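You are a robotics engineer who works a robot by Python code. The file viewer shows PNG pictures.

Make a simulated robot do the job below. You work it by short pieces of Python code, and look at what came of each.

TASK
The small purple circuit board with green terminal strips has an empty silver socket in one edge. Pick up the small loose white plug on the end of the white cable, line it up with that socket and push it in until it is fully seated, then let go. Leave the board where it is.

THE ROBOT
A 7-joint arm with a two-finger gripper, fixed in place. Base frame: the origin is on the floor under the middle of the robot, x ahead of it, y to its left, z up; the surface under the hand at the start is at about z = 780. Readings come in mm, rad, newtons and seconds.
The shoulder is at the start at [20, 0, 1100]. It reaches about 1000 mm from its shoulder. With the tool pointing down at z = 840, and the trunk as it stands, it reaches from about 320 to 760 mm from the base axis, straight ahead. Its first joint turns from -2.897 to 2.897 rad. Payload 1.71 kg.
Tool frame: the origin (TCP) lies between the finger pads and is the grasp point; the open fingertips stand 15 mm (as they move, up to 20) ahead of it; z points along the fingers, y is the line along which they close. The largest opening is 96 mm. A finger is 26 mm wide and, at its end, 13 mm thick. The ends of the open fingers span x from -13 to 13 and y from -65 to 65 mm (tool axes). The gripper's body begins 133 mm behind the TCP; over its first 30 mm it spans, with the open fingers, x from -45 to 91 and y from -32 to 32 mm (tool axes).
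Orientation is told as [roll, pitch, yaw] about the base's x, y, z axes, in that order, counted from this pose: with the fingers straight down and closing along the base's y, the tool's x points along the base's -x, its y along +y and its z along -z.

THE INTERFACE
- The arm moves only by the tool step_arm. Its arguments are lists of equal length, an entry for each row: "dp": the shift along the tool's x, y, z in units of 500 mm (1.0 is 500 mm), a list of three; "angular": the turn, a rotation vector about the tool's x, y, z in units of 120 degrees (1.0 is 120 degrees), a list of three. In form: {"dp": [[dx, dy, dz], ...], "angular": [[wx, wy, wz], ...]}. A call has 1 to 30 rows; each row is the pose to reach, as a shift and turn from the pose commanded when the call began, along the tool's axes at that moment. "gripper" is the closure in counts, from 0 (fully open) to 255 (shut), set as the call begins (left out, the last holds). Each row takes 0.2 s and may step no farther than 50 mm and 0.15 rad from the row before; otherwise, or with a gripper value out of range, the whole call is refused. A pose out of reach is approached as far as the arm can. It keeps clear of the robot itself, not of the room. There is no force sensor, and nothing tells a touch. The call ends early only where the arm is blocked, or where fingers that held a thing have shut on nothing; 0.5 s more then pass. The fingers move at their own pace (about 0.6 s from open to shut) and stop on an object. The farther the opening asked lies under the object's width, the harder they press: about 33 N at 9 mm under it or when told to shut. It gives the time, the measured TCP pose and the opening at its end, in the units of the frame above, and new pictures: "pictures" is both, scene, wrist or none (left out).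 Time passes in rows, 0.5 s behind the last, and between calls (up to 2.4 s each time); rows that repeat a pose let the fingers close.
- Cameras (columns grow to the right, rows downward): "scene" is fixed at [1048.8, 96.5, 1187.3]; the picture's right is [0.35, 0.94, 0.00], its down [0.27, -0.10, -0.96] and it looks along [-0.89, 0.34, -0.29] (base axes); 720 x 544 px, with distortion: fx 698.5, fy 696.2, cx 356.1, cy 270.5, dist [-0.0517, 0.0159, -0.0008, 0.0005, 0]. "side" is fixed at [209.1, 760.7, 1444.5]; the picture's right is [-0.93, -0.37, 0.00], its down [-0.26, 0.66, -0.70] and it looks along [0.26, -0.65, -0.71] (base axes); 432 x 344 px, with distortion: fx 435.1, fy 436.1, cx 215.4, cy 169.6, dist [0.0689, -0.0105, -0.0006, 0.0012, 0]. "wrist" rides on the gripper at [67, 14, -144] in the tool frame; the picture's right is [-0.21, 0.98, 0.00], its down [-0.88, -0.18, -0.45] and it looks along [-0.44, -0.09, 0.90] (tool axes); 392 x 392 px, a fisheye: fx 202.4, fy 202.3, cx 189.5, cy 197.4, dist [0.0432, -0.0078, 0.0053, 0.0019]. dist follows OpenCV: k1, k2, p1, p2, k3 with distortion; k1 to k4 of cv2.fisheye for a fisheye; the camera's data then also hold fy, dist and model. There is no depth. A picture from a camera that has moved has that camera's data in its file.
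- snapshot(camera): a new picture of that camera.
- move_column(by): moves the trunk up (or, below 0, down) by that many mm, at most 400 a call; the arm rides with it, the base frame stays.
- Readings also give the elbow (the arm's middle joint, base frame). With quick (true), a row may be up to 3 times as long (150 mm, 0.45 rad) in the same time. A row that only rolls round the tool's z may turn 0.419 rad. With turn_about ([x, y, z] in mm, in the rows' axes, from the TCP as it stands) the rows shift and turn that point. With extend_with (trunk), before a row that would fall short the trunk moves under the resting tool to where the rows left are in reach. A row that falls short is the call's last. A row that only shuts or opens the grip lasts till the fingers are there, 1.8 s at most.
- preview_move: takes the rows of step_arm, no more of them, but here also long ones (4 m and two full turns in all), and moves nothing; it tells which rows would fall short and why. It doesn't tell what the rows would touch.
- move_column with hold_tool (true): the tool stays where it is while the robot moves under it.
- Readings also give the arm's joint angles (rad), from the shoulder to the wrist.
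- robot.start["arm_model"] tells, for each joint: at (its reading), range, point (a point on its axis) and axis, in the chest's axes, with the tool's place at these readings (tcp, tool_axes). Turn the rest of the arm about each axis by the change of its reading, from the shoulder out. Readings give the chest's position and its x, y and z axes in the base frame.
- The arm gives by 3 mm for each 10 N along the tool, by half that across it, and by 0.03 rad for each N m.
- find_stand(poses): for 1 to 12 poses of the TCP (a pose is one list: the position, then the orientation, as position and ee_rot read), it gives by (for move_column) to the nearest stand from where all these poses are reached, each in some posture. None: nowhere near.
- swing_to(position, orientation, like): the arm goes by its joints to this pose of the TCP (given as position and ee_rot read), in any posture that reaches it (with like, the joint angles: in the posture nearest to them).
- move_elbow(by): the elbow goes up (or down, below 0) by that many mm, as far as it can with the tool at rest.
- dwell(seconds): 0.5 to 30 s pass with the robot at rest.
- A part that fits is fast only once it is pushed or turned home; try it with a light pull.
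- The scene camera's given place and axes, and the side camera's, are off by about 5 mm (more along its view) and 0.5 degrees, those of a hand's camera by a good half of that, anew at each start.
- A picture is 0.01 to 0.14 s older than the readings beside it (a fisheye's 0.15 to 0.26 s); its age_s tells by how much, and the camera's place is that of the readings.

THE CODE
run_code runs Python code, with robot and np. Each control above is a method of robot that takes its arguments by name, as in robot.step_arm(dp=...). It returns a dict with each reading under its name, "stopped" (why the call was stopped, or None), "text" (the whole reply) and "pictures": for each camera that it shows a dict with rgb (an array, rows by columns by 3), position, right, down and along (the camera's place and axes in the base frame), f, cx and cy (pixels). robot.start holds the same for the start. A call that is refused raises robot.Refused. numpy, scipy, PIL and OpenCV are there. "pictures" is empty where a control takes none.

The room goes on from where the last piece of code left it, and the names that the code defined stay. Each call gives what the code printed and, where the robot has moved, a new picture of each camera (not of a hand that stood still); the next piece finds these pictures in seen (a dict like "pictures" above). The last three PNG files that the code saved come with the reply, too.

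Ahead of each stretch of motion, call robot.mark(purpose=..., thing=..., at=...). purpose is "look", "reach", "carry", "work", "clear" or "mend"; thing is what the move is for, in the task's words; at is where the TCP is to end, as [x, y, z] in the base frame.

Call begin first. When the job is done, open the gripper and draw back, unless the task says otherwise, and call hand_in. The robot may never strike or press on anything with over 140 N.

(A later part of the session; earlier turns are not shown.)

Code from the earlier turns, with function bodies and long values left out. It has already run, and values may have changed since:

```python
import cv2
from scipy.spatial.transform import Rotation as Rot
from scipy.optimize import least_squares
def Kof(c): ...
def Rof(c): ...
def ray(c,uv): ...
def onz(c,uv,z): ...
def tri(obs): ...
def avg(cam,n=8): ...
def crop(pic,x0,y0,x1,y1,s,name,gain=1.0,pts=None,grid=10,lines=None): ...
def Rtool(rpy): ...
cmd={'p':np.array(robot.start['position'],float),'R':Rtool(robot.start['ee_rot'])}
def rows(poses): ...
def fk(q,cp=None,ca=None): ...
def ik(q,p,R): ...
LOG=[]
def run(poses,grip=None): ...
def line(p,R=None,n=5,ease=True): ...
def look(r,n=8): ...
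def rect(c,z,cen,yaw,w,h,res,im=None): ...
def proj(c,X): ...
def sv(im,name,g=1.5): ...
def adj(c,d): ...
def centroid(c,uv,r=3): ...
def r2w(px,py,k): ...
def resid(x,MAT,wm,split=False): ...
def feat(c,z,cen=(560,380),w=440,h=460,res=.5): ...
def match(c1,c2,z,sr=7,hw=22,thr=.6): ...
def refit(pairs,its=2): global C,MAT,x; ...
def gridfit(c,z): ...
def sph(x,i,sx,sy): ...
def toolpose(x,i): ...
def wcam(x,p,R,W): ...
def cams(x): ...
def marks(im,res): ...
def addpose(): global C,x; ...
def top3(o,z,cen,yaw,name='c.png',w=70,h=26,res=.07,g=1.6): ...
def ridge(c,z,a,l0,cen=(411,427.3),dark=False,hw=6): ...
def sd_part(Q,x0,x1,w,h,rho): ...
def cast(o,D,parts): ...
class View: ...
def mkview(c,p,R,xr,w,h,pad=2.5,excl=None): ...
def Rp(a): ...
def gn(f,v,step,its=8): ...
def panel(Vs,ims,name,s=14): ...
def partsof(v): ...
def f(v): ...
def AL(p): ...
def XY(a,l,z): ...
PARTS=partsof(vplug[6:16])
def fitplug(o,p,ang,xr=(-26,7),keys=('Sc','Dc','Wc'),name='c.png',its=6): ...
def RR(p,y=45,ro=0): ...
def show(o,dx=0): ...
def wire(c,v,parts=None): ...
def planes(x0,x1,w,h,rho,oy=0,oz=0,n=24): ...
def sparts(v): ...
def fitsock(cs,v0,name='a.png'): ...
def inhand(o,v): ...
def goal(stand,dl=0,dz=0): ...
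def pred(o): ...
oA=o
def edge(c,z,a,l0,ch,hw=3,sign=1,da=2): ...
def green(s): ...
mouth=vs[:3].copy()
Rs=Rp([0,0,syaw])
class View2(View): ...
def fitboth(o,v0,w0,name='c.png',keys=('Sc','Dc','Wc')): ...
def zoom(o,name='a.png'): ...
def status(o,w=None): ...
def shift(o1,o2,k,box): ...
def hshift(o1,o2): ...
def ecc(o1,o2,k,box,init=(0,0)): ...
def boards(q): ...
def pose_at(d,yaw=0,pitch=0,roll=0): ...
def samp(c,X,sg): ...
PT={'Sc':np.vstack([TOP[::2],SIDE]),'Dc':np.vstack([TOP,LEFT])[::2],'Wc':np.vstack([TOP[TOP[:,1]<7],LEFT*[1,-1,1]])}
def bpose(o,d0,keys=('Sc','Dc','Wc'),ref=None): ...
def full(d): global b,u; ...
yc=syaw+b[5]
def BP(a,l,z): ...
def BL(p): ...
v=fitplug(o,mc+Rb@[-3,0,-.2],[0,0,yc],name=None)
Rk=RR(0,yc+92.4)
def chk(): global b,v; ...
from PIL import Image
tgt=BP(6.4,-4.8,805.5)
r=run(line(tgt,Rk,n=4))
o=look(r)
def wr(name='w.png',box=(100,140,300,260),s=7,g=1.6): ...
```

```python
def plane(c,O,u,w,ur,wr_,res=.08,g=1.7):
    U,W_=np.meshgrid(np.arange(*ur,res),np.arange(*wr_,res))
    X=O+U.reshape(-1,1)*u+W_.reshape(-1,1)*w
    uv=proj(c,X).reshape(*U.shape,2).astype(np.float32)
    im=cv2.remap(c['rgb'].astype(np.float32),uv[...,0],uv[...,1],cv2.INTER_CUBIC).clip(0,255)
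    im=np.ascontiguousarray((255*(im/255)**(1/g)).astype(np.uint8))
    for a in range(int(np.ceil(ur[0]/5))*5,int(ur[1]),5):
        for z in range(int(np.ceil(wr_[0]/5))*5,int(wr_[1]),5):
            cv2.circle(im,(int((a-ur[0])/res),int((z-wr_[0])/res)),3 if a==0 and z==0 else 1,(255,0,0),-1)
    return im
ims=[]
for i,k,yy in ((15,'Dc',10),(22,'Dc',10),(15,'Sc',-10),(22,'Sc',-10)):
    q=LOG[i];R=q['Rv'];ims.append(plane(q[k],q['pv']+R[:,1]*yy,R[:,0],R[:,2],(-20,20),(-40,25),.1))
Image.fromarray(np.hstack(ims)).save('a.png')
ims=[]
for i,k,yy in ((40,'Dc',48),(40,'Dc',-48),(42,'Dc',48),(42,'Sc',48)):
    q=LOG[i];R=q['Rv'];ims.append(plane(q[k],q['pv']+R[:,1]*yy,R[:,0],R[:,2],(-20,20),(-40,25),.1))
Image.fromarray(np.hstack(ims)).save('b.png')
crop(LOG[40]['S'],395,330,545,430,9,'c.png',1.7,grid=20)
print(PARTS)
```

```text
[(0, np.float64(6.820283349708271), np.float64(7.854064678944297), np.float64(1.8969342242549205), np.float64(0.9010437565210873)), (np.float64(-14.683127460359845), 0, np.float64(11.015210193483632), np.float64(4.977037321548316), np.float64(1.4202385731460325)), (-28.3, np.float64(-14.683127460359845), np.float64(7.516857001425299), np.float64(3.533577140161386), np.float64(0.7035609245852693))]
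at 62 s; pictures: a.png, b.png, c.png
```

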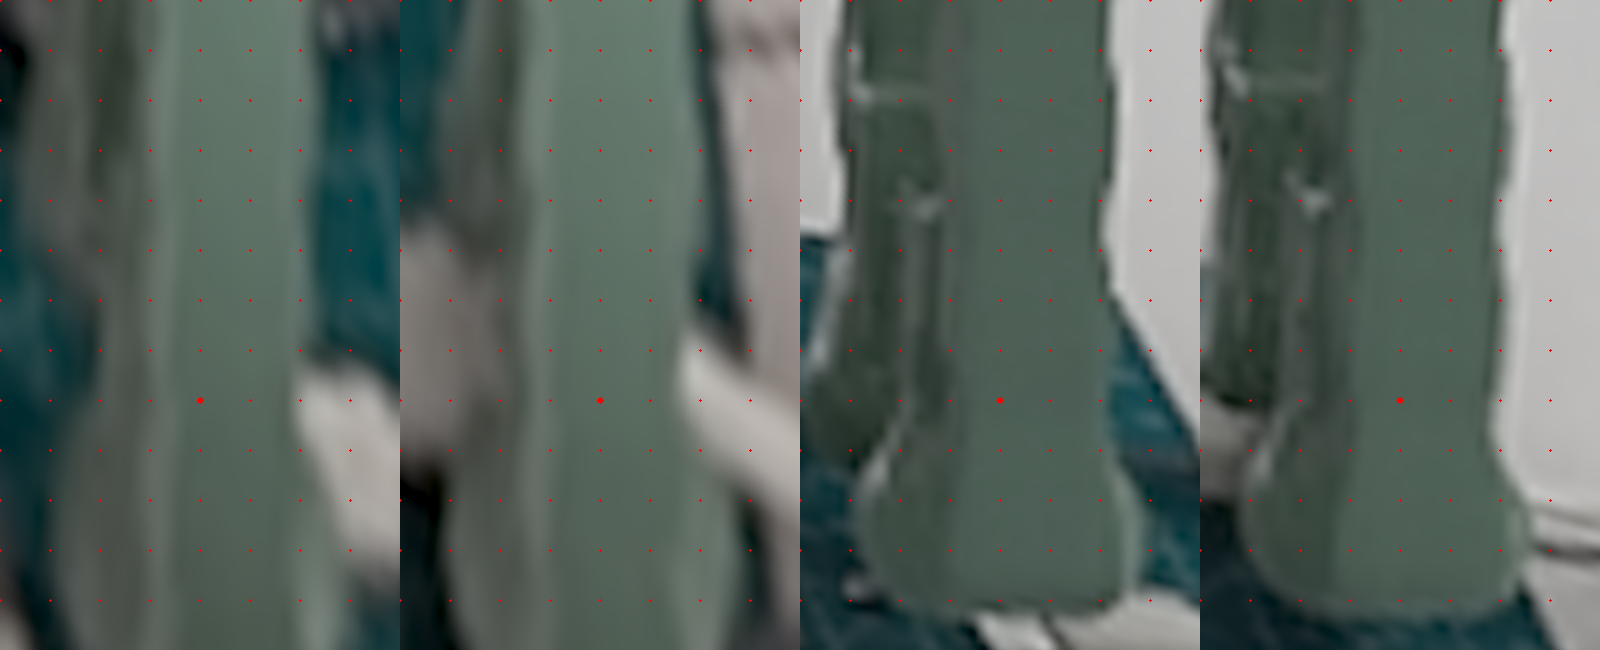

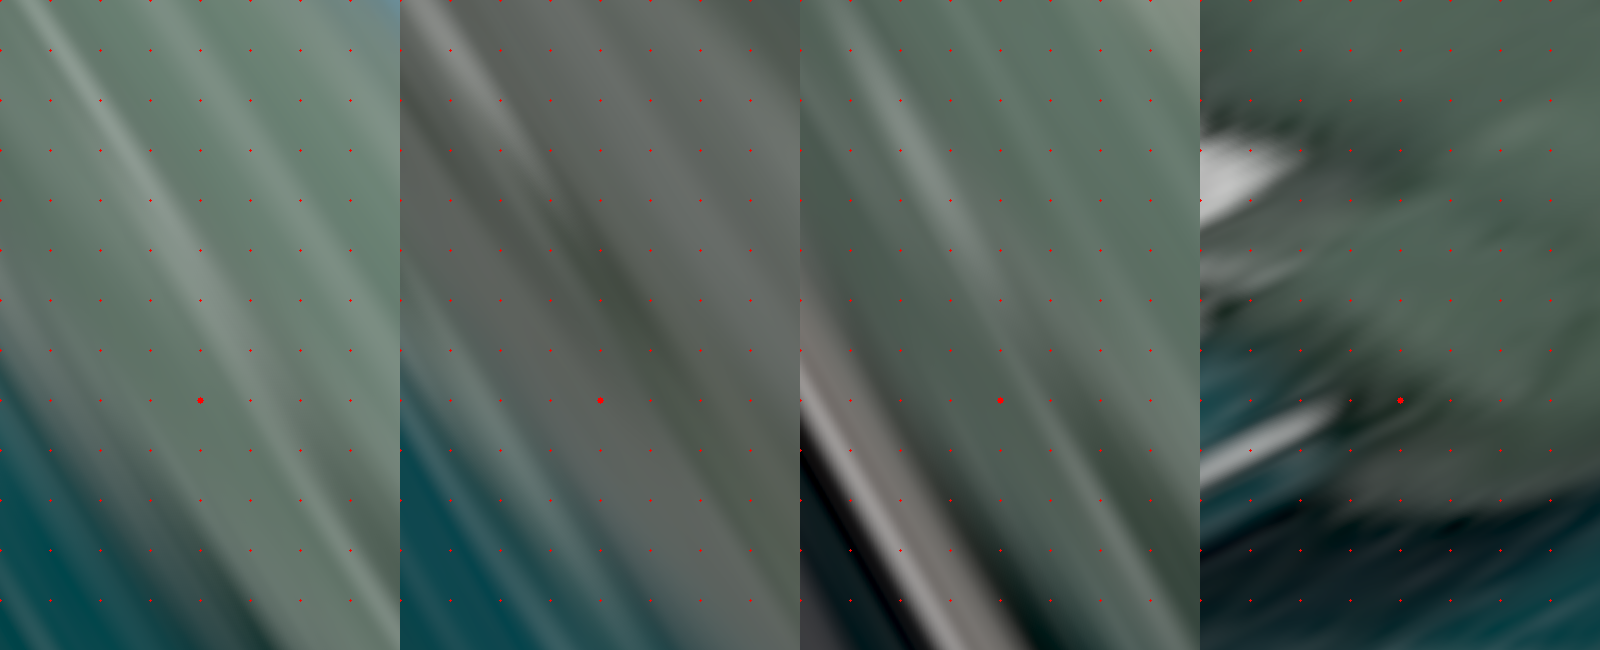

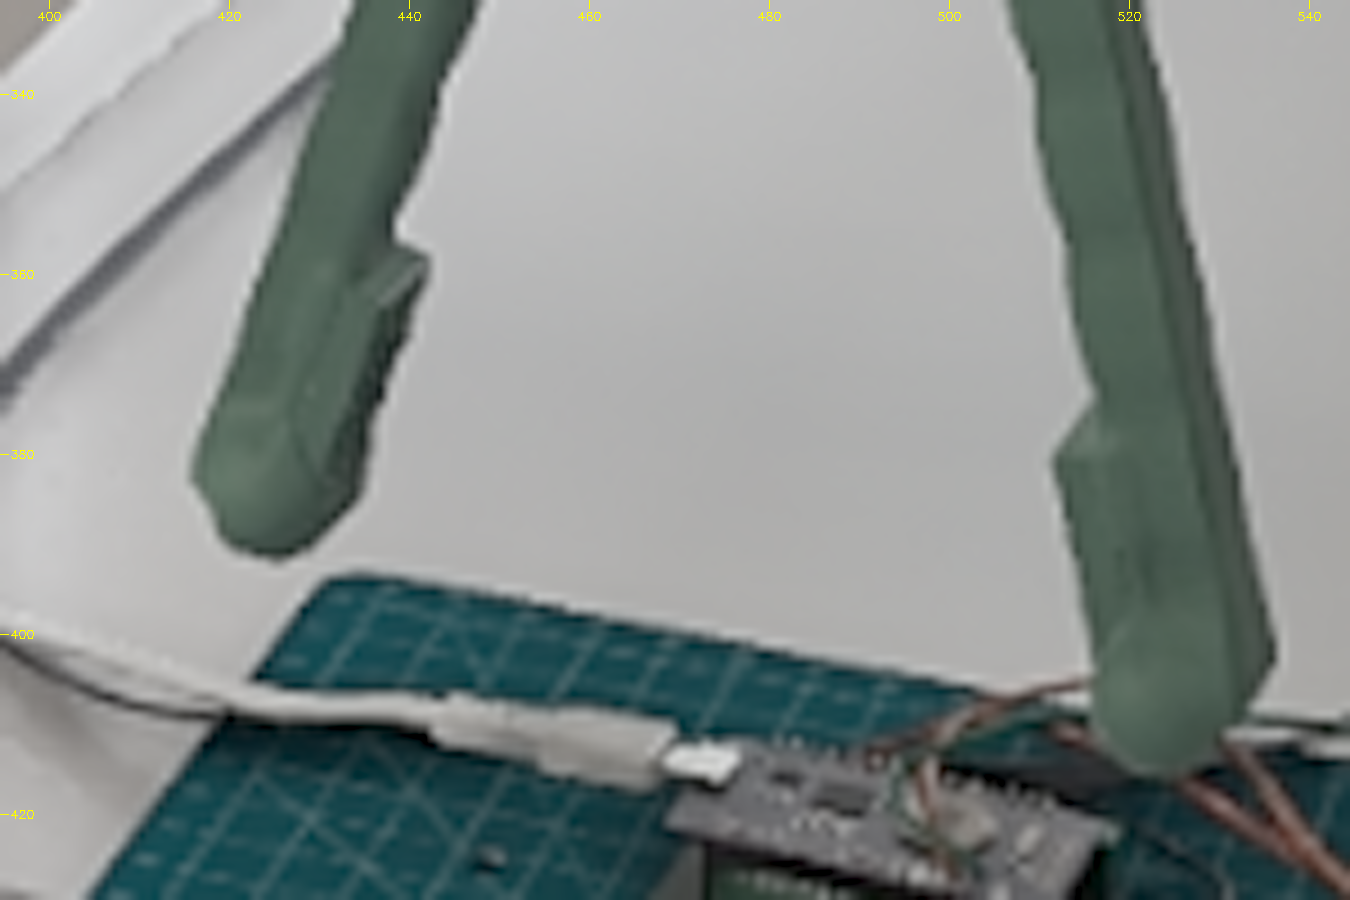

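```python
def handtop(o,z,name,ar=(-75,15),lr=(-8,22),res=.06,keys=('Sc','Dc','Wc')):
    R=o['Rv'];u=-R[:,1].copy();u[2]=0;u/=np.linalg.norm(u);w=np.array([-u[1],u[0],0])
    O=np.r_[o['pv'][:2],z]
    Image.fromarray(np.vstack([plane(o[k],O,u,w,ar,lr,res)[::-1] for k in keys])).save(name)
    return u,w
print(handtop(o,801,'a.png'))
handtop(o,787.3,'b.png',ar=(-80,10),lr=(-10,30),res=.08)
handtop(o,799.5,'c.png',ar=(-20,70),lr=(-20,30),res=.1)
```

```text
(array([0.734, 0.679, 0.   ]), array([-0.679,  0.734,  0.   ]))
at 62 s; pictures: a.png, b.png, c.png
```

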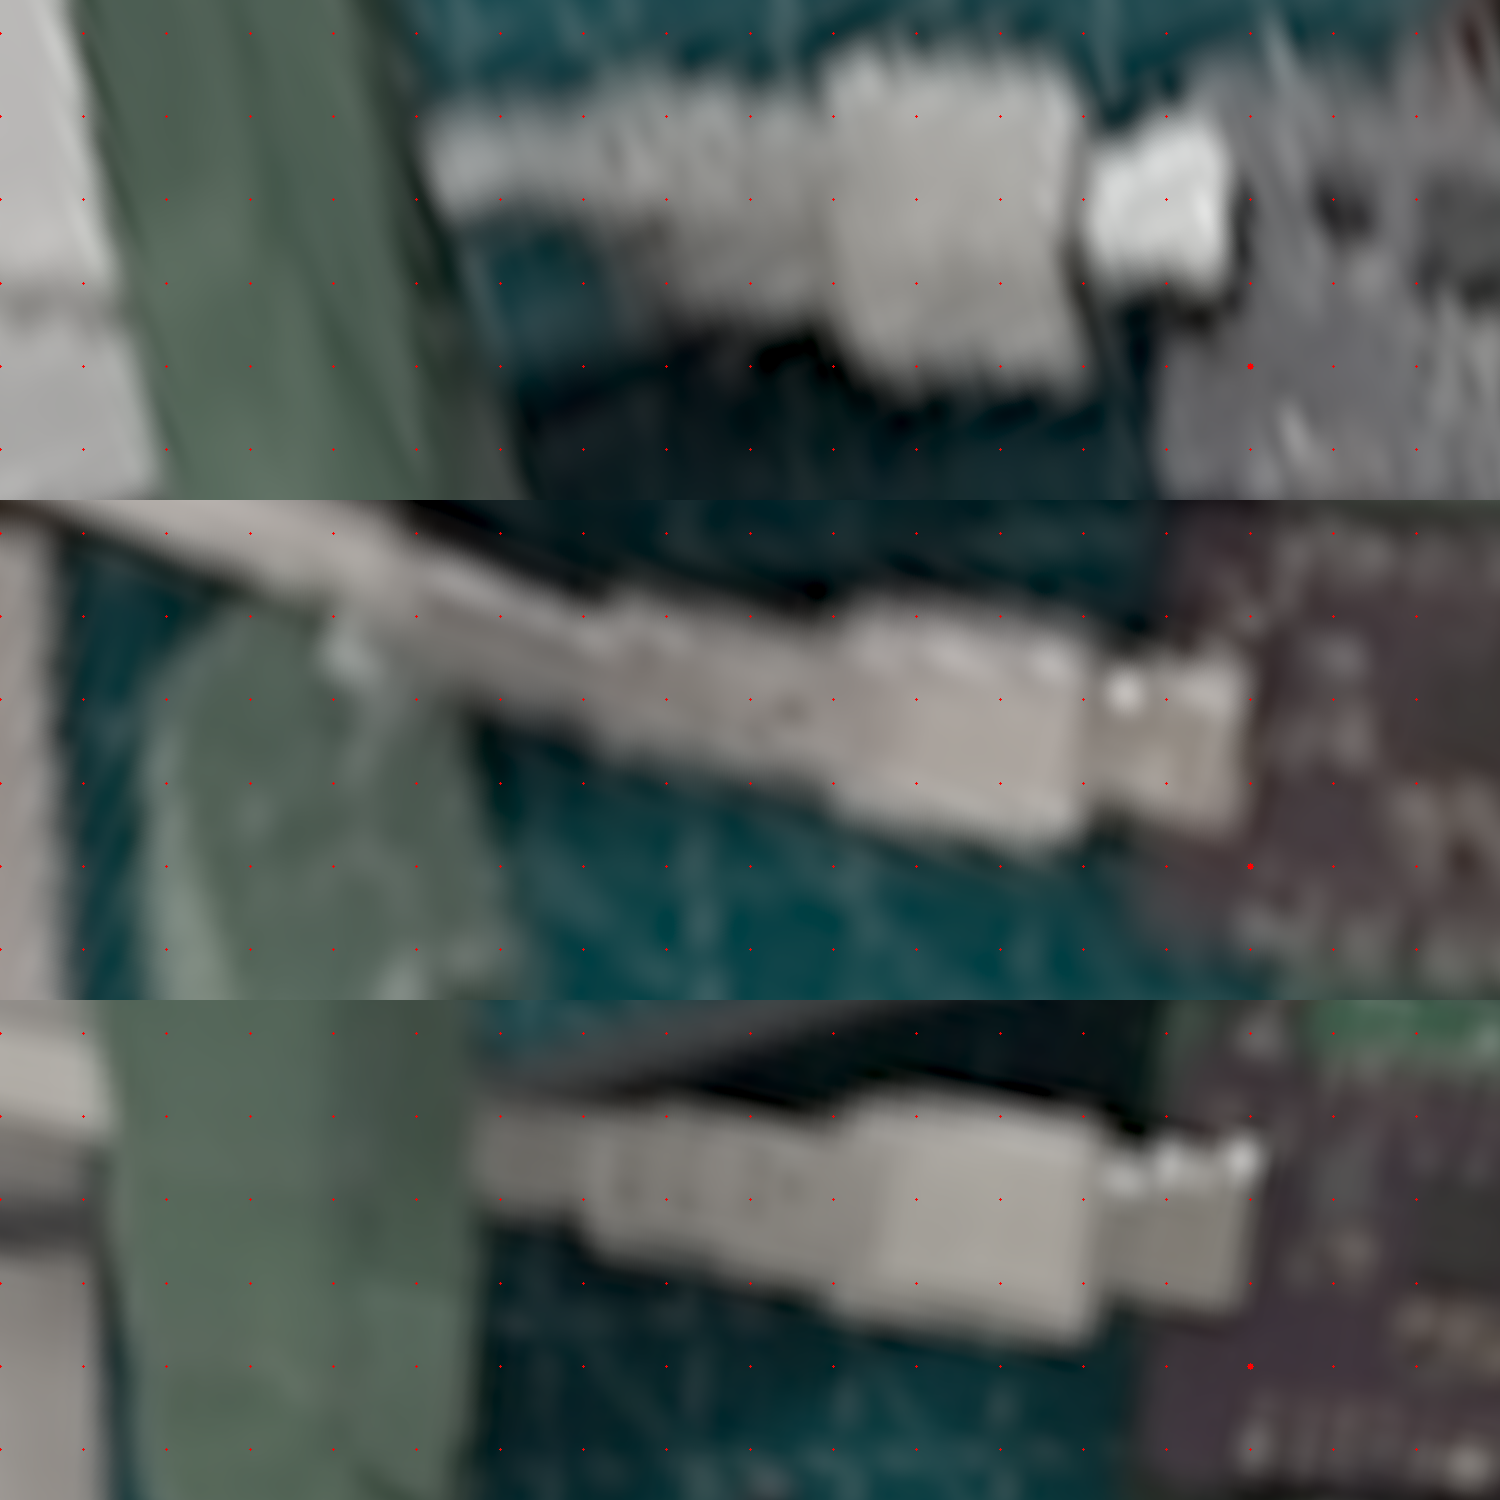

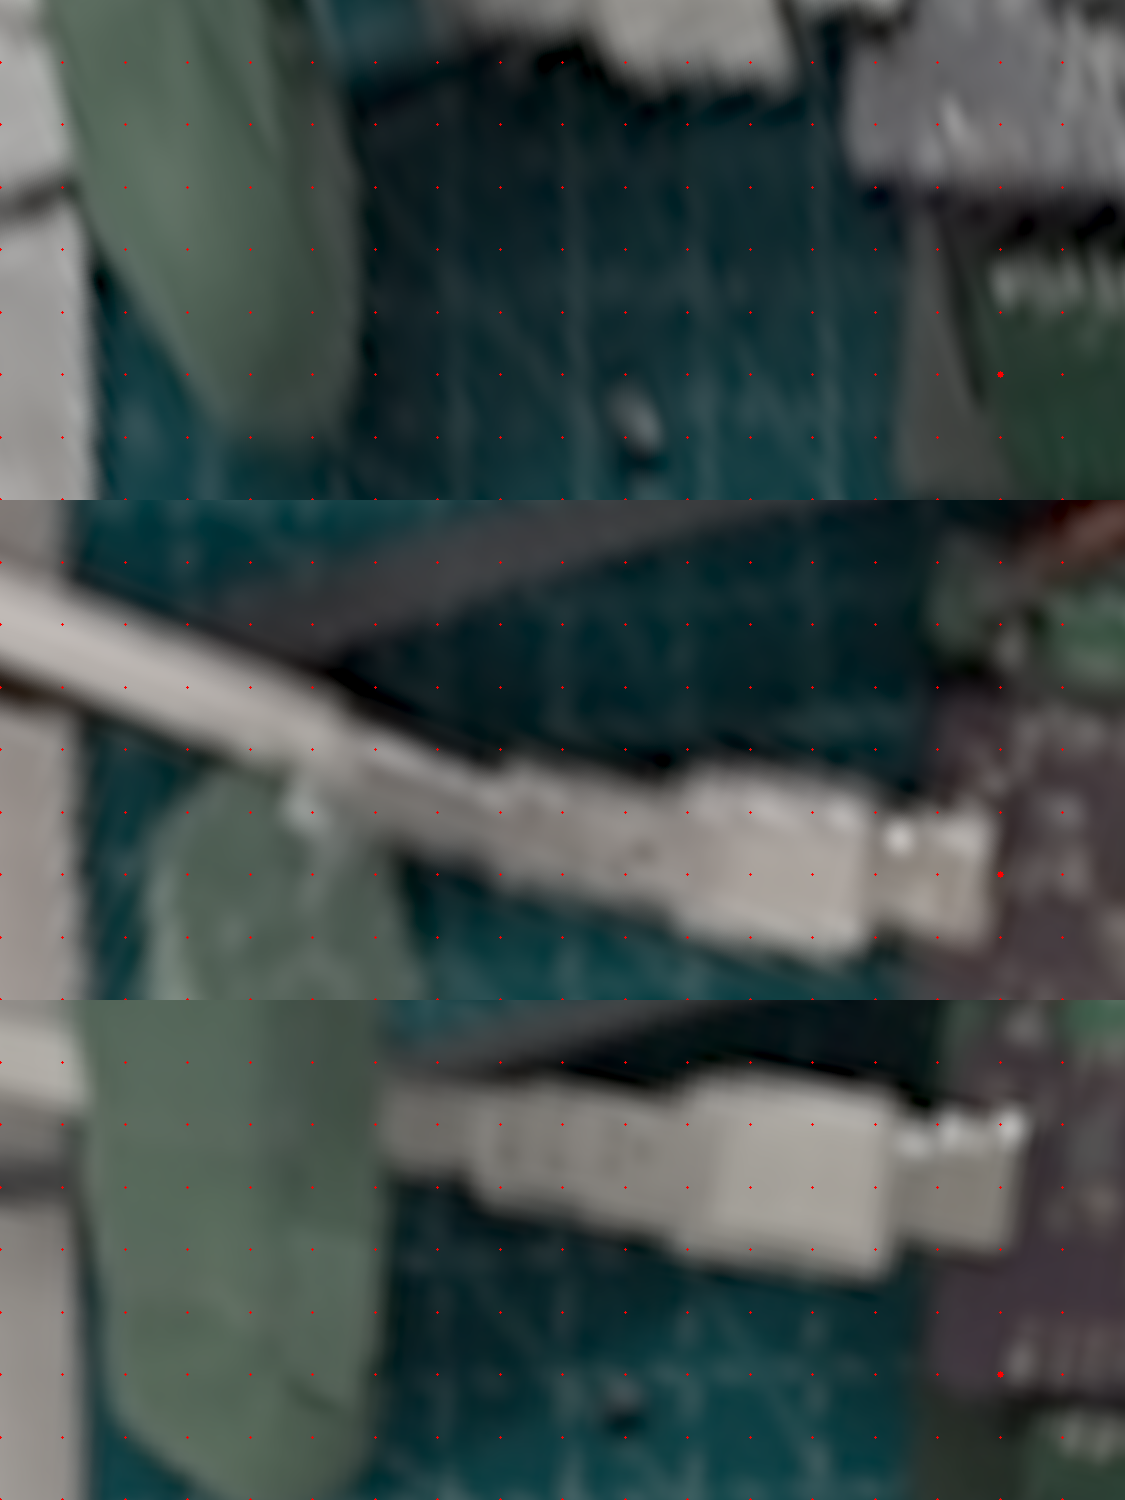

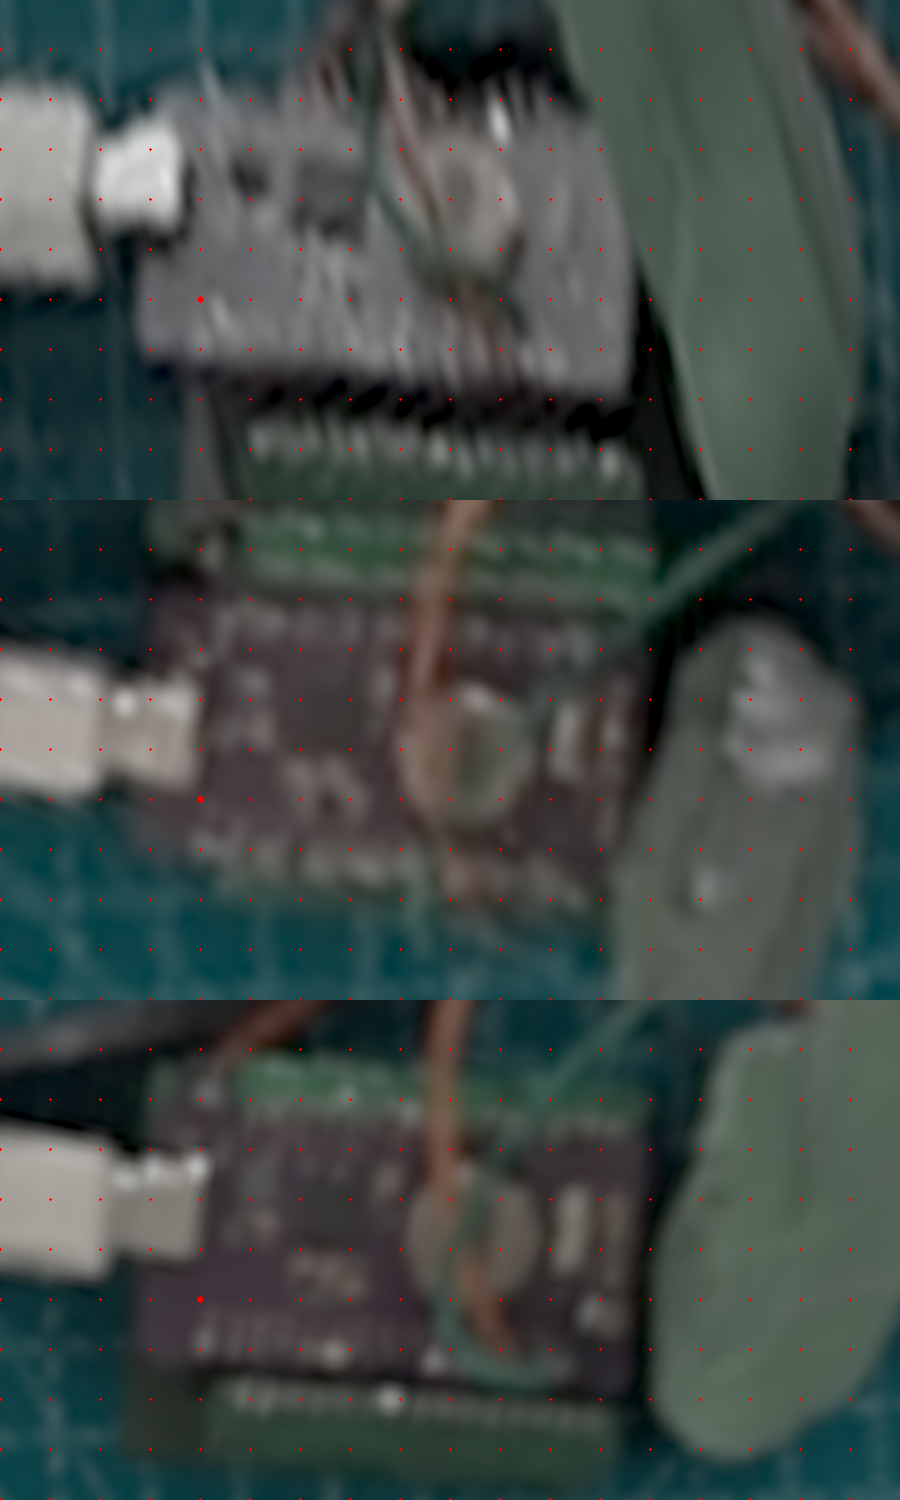

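```python
uh,wh=np.array([0.734,0.679,0]),np.array([-0.679,0.734,0])
Rl=RR(18,yc+92.4)
tgt=cmd['p']+wh*2.8+[0,0,1.0]
P=line(tgt,Rl,n=7)
dp,an=rows(P)
print(robot.preview_move(dp=dp,angular=an)['text'])
```

```text
every row is in reach
at 62 s; pictures: scene, wrist, side
```

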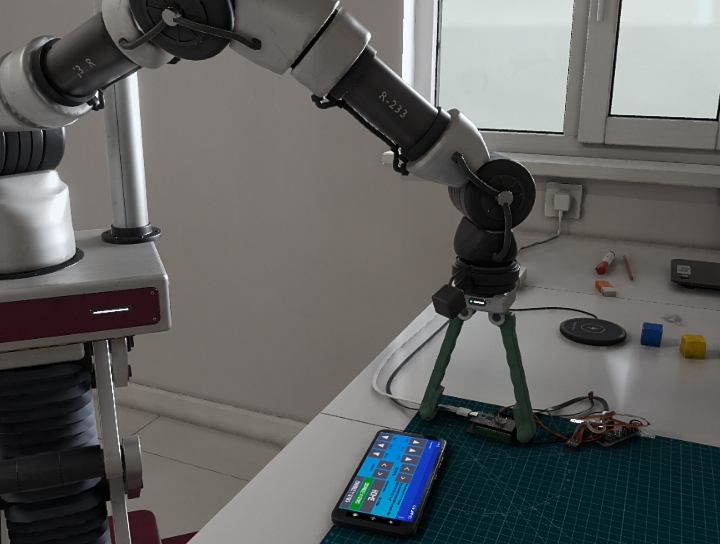

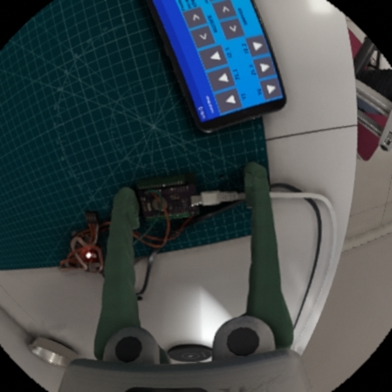

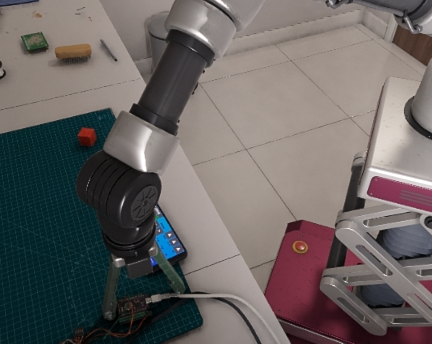

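```python
robot.mark(purpose='reach',thing='rear end of the white plug and far edge of the board',at=tgt.tolist())
r=run(P)
o=look(r);addpose();chk()
handtop(o,801,'a.png',ar=(-70,60),lr=(-12,22),res=.08)
crop(o['S'],385,380,560,455,8,'b.png',1.7,grid=20)
crop(o['D'],100,260,230,335,10,'c.png',1.5,grid=20)
```

```text
cmd [436.484 481.162 806.5  ] | None [436.3, 482.6, 806.7] [0.0, 0.316, 2.321] gap 95.8 t 64.2 [-0.785, 1.1, 0.407, 1.274, -0.81, 1.051, -0.82] [19.3, -0.5, 1100.4]
visual tool pose [436.09  481.664 806.527] [ -0.005  18.069 132.936] 303
hand [  6.326  -1.364 806.527]
board [ 9.975 13.235 -4.523  0.917 -2.657 -9.931]
plug face [416.622 485.936 795.92   -5.798  -1.261  40.378] AL [ 45.437  37.487 795.92 ] sd [0.081 0.056 0.069 0.576 0.296 0.319] 9.3
face rel [-4.276  1.883 -0.559] [-6.337  1.498  7.987]
at 64 s; pictures: scene, wrist, side, a.png, b.png, c.png
```

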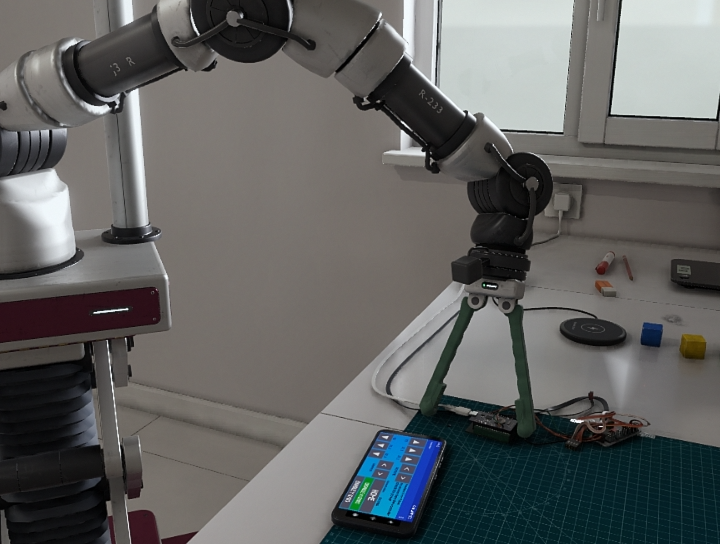

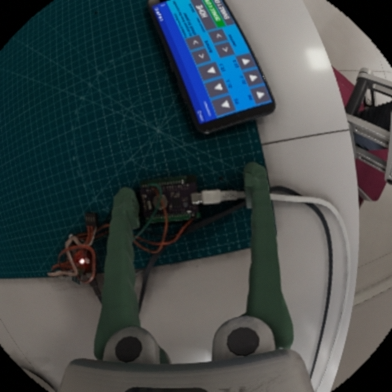

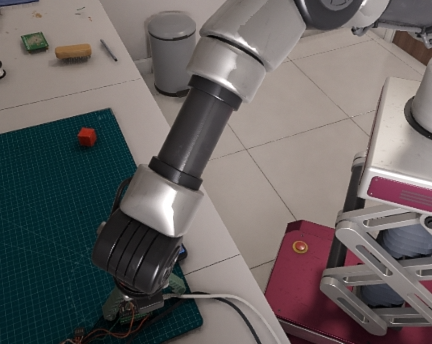

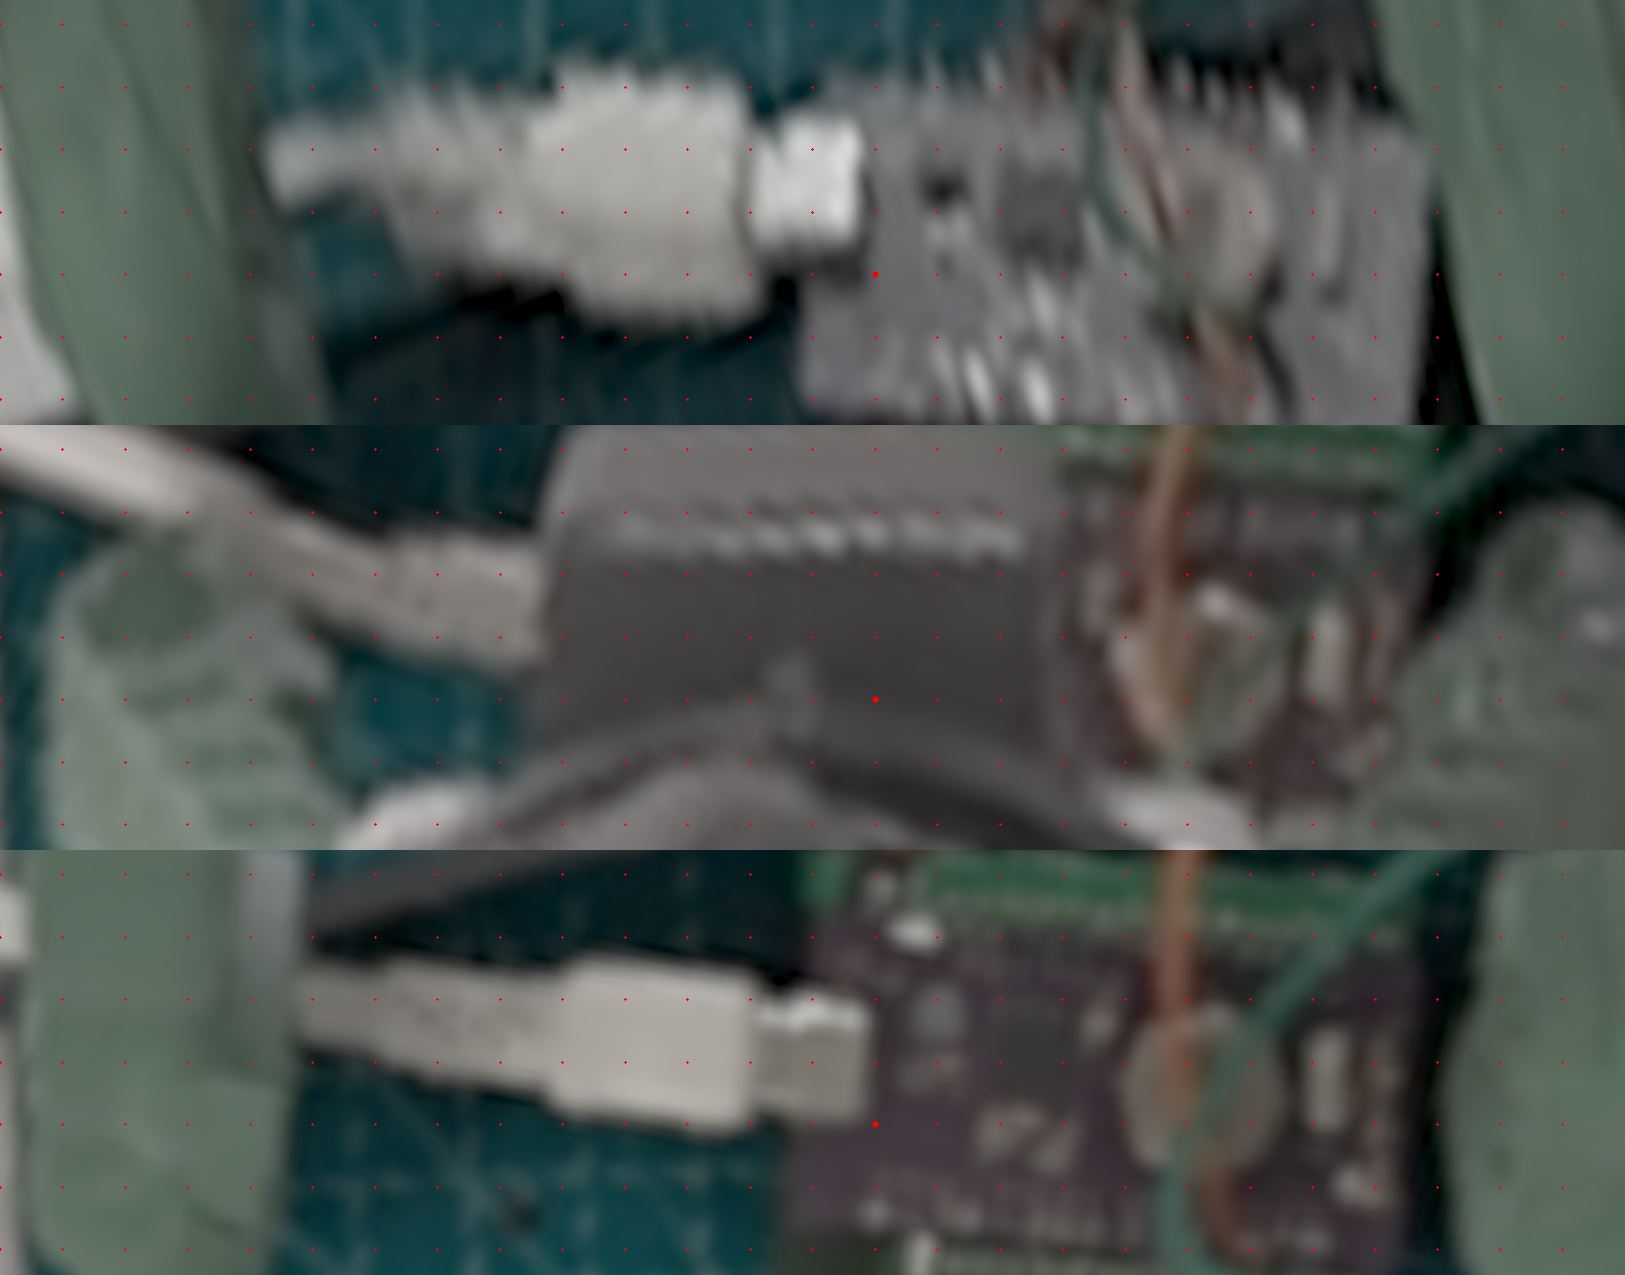

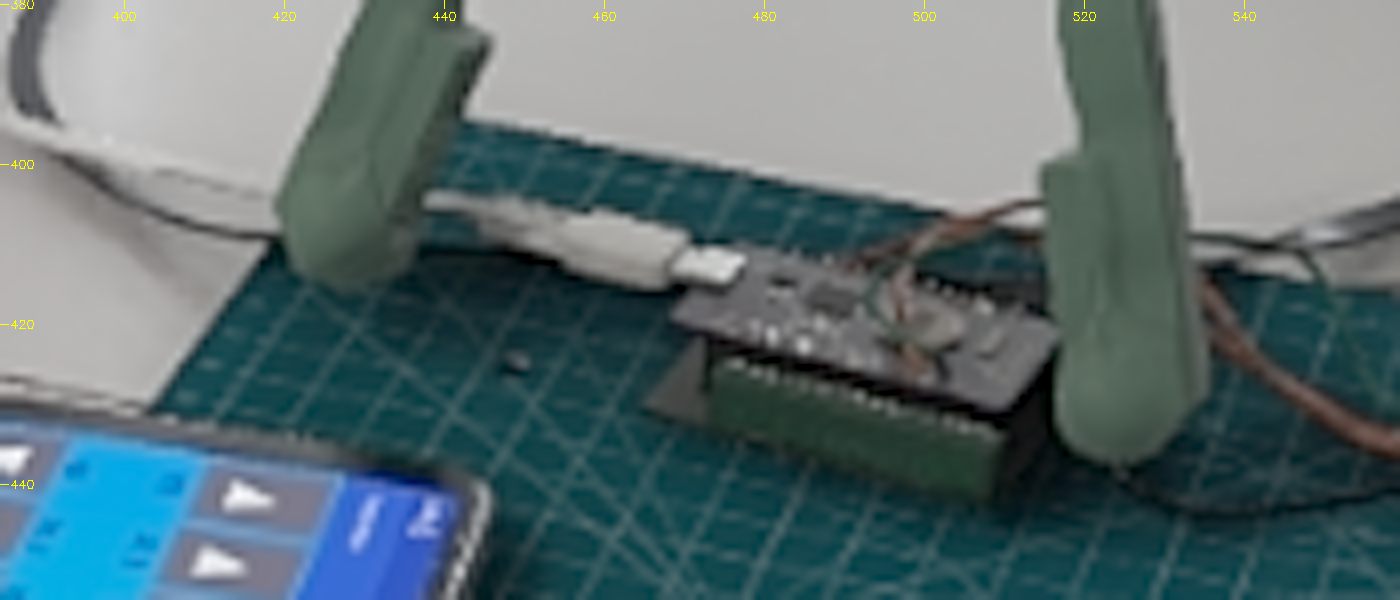

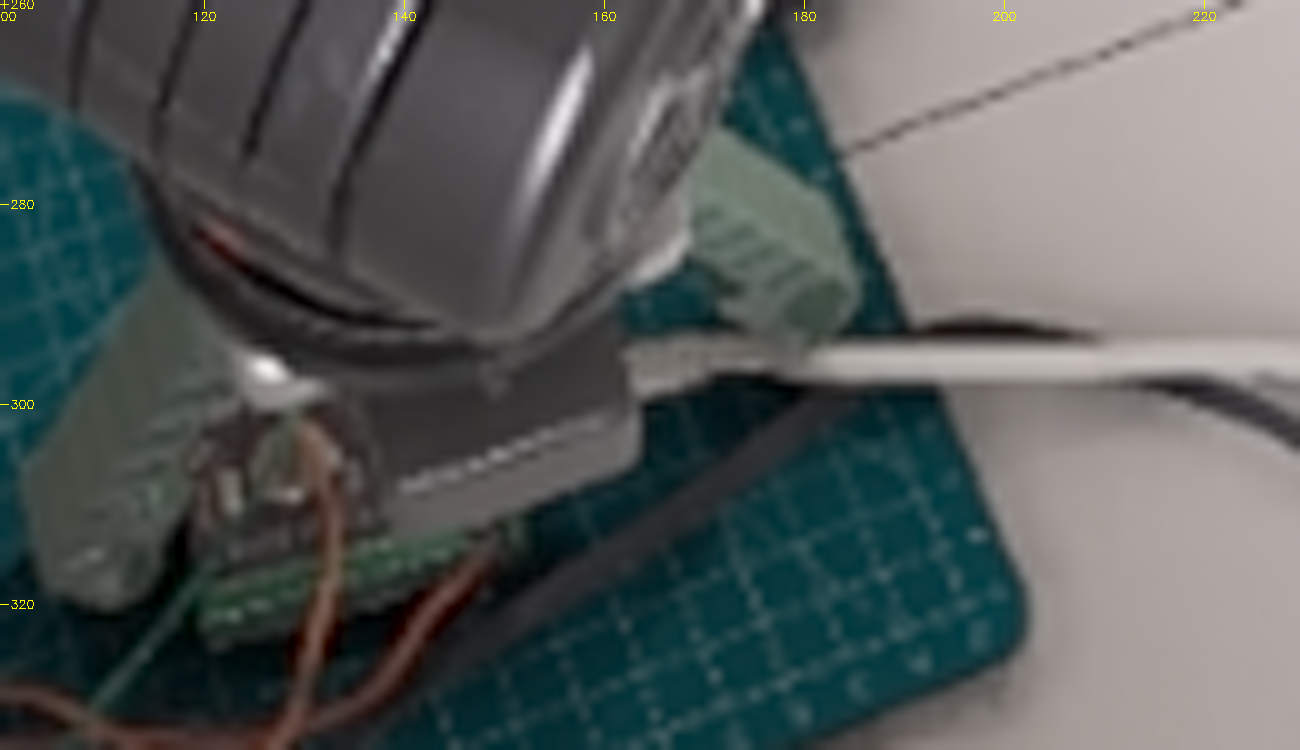

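```python
o43=o
def bplan(o,d0,keys=('Sc',),ref=None):
    ref=ref or oA;v=np.array(d0,float)
    for sg in (1.3,.8):
        REF={k:samp(ref[k],mouth+PT[k]@Rs.T,sg) for k in keys}
        def f(v):
            E=[]
            for k in keys:
                b=samp(o[k],mouth+(PT[k]@Rp([0,0,v[2]]).T+[v[0],v[1],0])@Rs.T,sg);a=REF[k]
                E.append(((b-b.mean(0))*a.std()/b.std()-(a-a.mean(0))).ravel())
            return np.concatenate(E)
        v=least_squares(lambda w:f(w-10),v+10,diff_step=3e-3,loss='soft_l1',f_scale=3).x-10
    return v
def chk2(keys=('Sc','Wc')):
    global bb,v
    bb=bplan(o,bb);print('board',bb)
    Rn=Rs@Rp([0,0,bb[2]]);m=mouth+Rs@[bb[0],bb[1],0]
    v=fitplug(o,m+Rn@[-2.5,0,-.1],[1,-1,42.3+bb[2]-1],xr=(-22,-1),keys=keys,name=None);print('face rel',Rn.T@(v[:3]-m),Rot.from_matrix(Rn.T@Rp(v[3:6])).as_euler('xyz',degrees=True))
    e=v[:3]+Rp(v[3:6])@[-29.5,0,0]-o['pv'];print('sleeve end in hand a,l,z',e@uh,e@wh,e[2])
for i,g in ((41,[11.3,1.3,-1.4]),(42,[11.6,4,-4.3]),(43,[10.5,4.5,-4])):
    o=LOG[i];bb=g;chk2()
```

```text
board [11.306  1.376 -1.871]
plug face [428.147 476.658 800.914   1.691  -2.145  39.39 ] AL [ 47.026  22.777 800.914] sd [0.052 0.041 0.052 0.456 0.241 0.289] 5.7
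face rel [-2.902 -0.259 -0.255] [ 1.691 -2.145 -1.038]
sleeve end in hand a,l,z -38.05782778825487 12.485166847075297 -3.8728748527687458
board [11.764  3.856 -4.763]
plug face [426.949 478.999 801.185   1.953  -1.198  36.174] AL [ 47.834  25.279 801.185] sd [0.05  0.034 0.041 0.431 0.192 0.224] 5.7
face rel [-2.659 -0.328  0.015] [ 1.953 -1.198 -1.363]
sleeve end in hand a,l,z -38.615594254707545 11.292378550494389 -3.5590041877544536
board [10.722  4.92  -4.713]
plug face [424.685 478.994 801.06    1.065  -1.407  36.949] AL [ 46.23   26.877 801.06 ] sd [0.035 0.035 0.037 0.455 0.178 0.18 ] 5.7
face rel [-3.33   0.077 -0.109] [ 1.065 -1.407 -0.638]
sleeve end in hand a,l,z -39.52046556884863 8.775434845030263 -6.1908783512026275
at 64 s; pictures: none, as the robot has not moved
```

```python
tgt=cmd['p']+[0,0,-1.6]
robot.mark(purpose='reach',thing='rear end of the white plug and far edge of the board',at=tgt.tolist())
r=run(line(tgt,Rl,n=2,ease=False),grip=29)
o=look(r);addpose();chk2()
def pics():
    handtop(o,801,'a.png',ar=(-70,60),lr=(-12,22),res=.08)
    crop(o['S'],385,380,560,455,8,'b.png',1.7,grid=20)
    crop(o['W'],110,150,290,250,8,'c.png',1.7,grid=20)
pics()
```

```text
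cmd [436.484 481.162 804.9  ] | None [436.7, 482.4, 805.1] [-0.002, 0.315, 2.321] gap 85.3 t 65.0 [-0.785, 1.103, 0.407, 1.274, -0.81, 1.051, -0.822] [19.2, -0.6, 1100.4]
visual tool pose [436.089 482.186 805.507] [  0.064  18.062 132.941] 301
board [ 9.064  6.43  -7.039]
plug face [422.819 478.6   801.065   2.626  -2.937  36.414] AL [ 44.632  27.918 801.065] sd [0.046 0.039 0.043 0.523 0.211 0.212] 6.1
face rel [-3.251 -0.598 -0.105] [ 2.626 -2.937  1.153]
sleeve end in hand a,l,z -41.452438628714134 9.64024596954261 -5.953510584331411
at 65 s; pictures: scene, wrist, side, a.png, b.png, c.png
```

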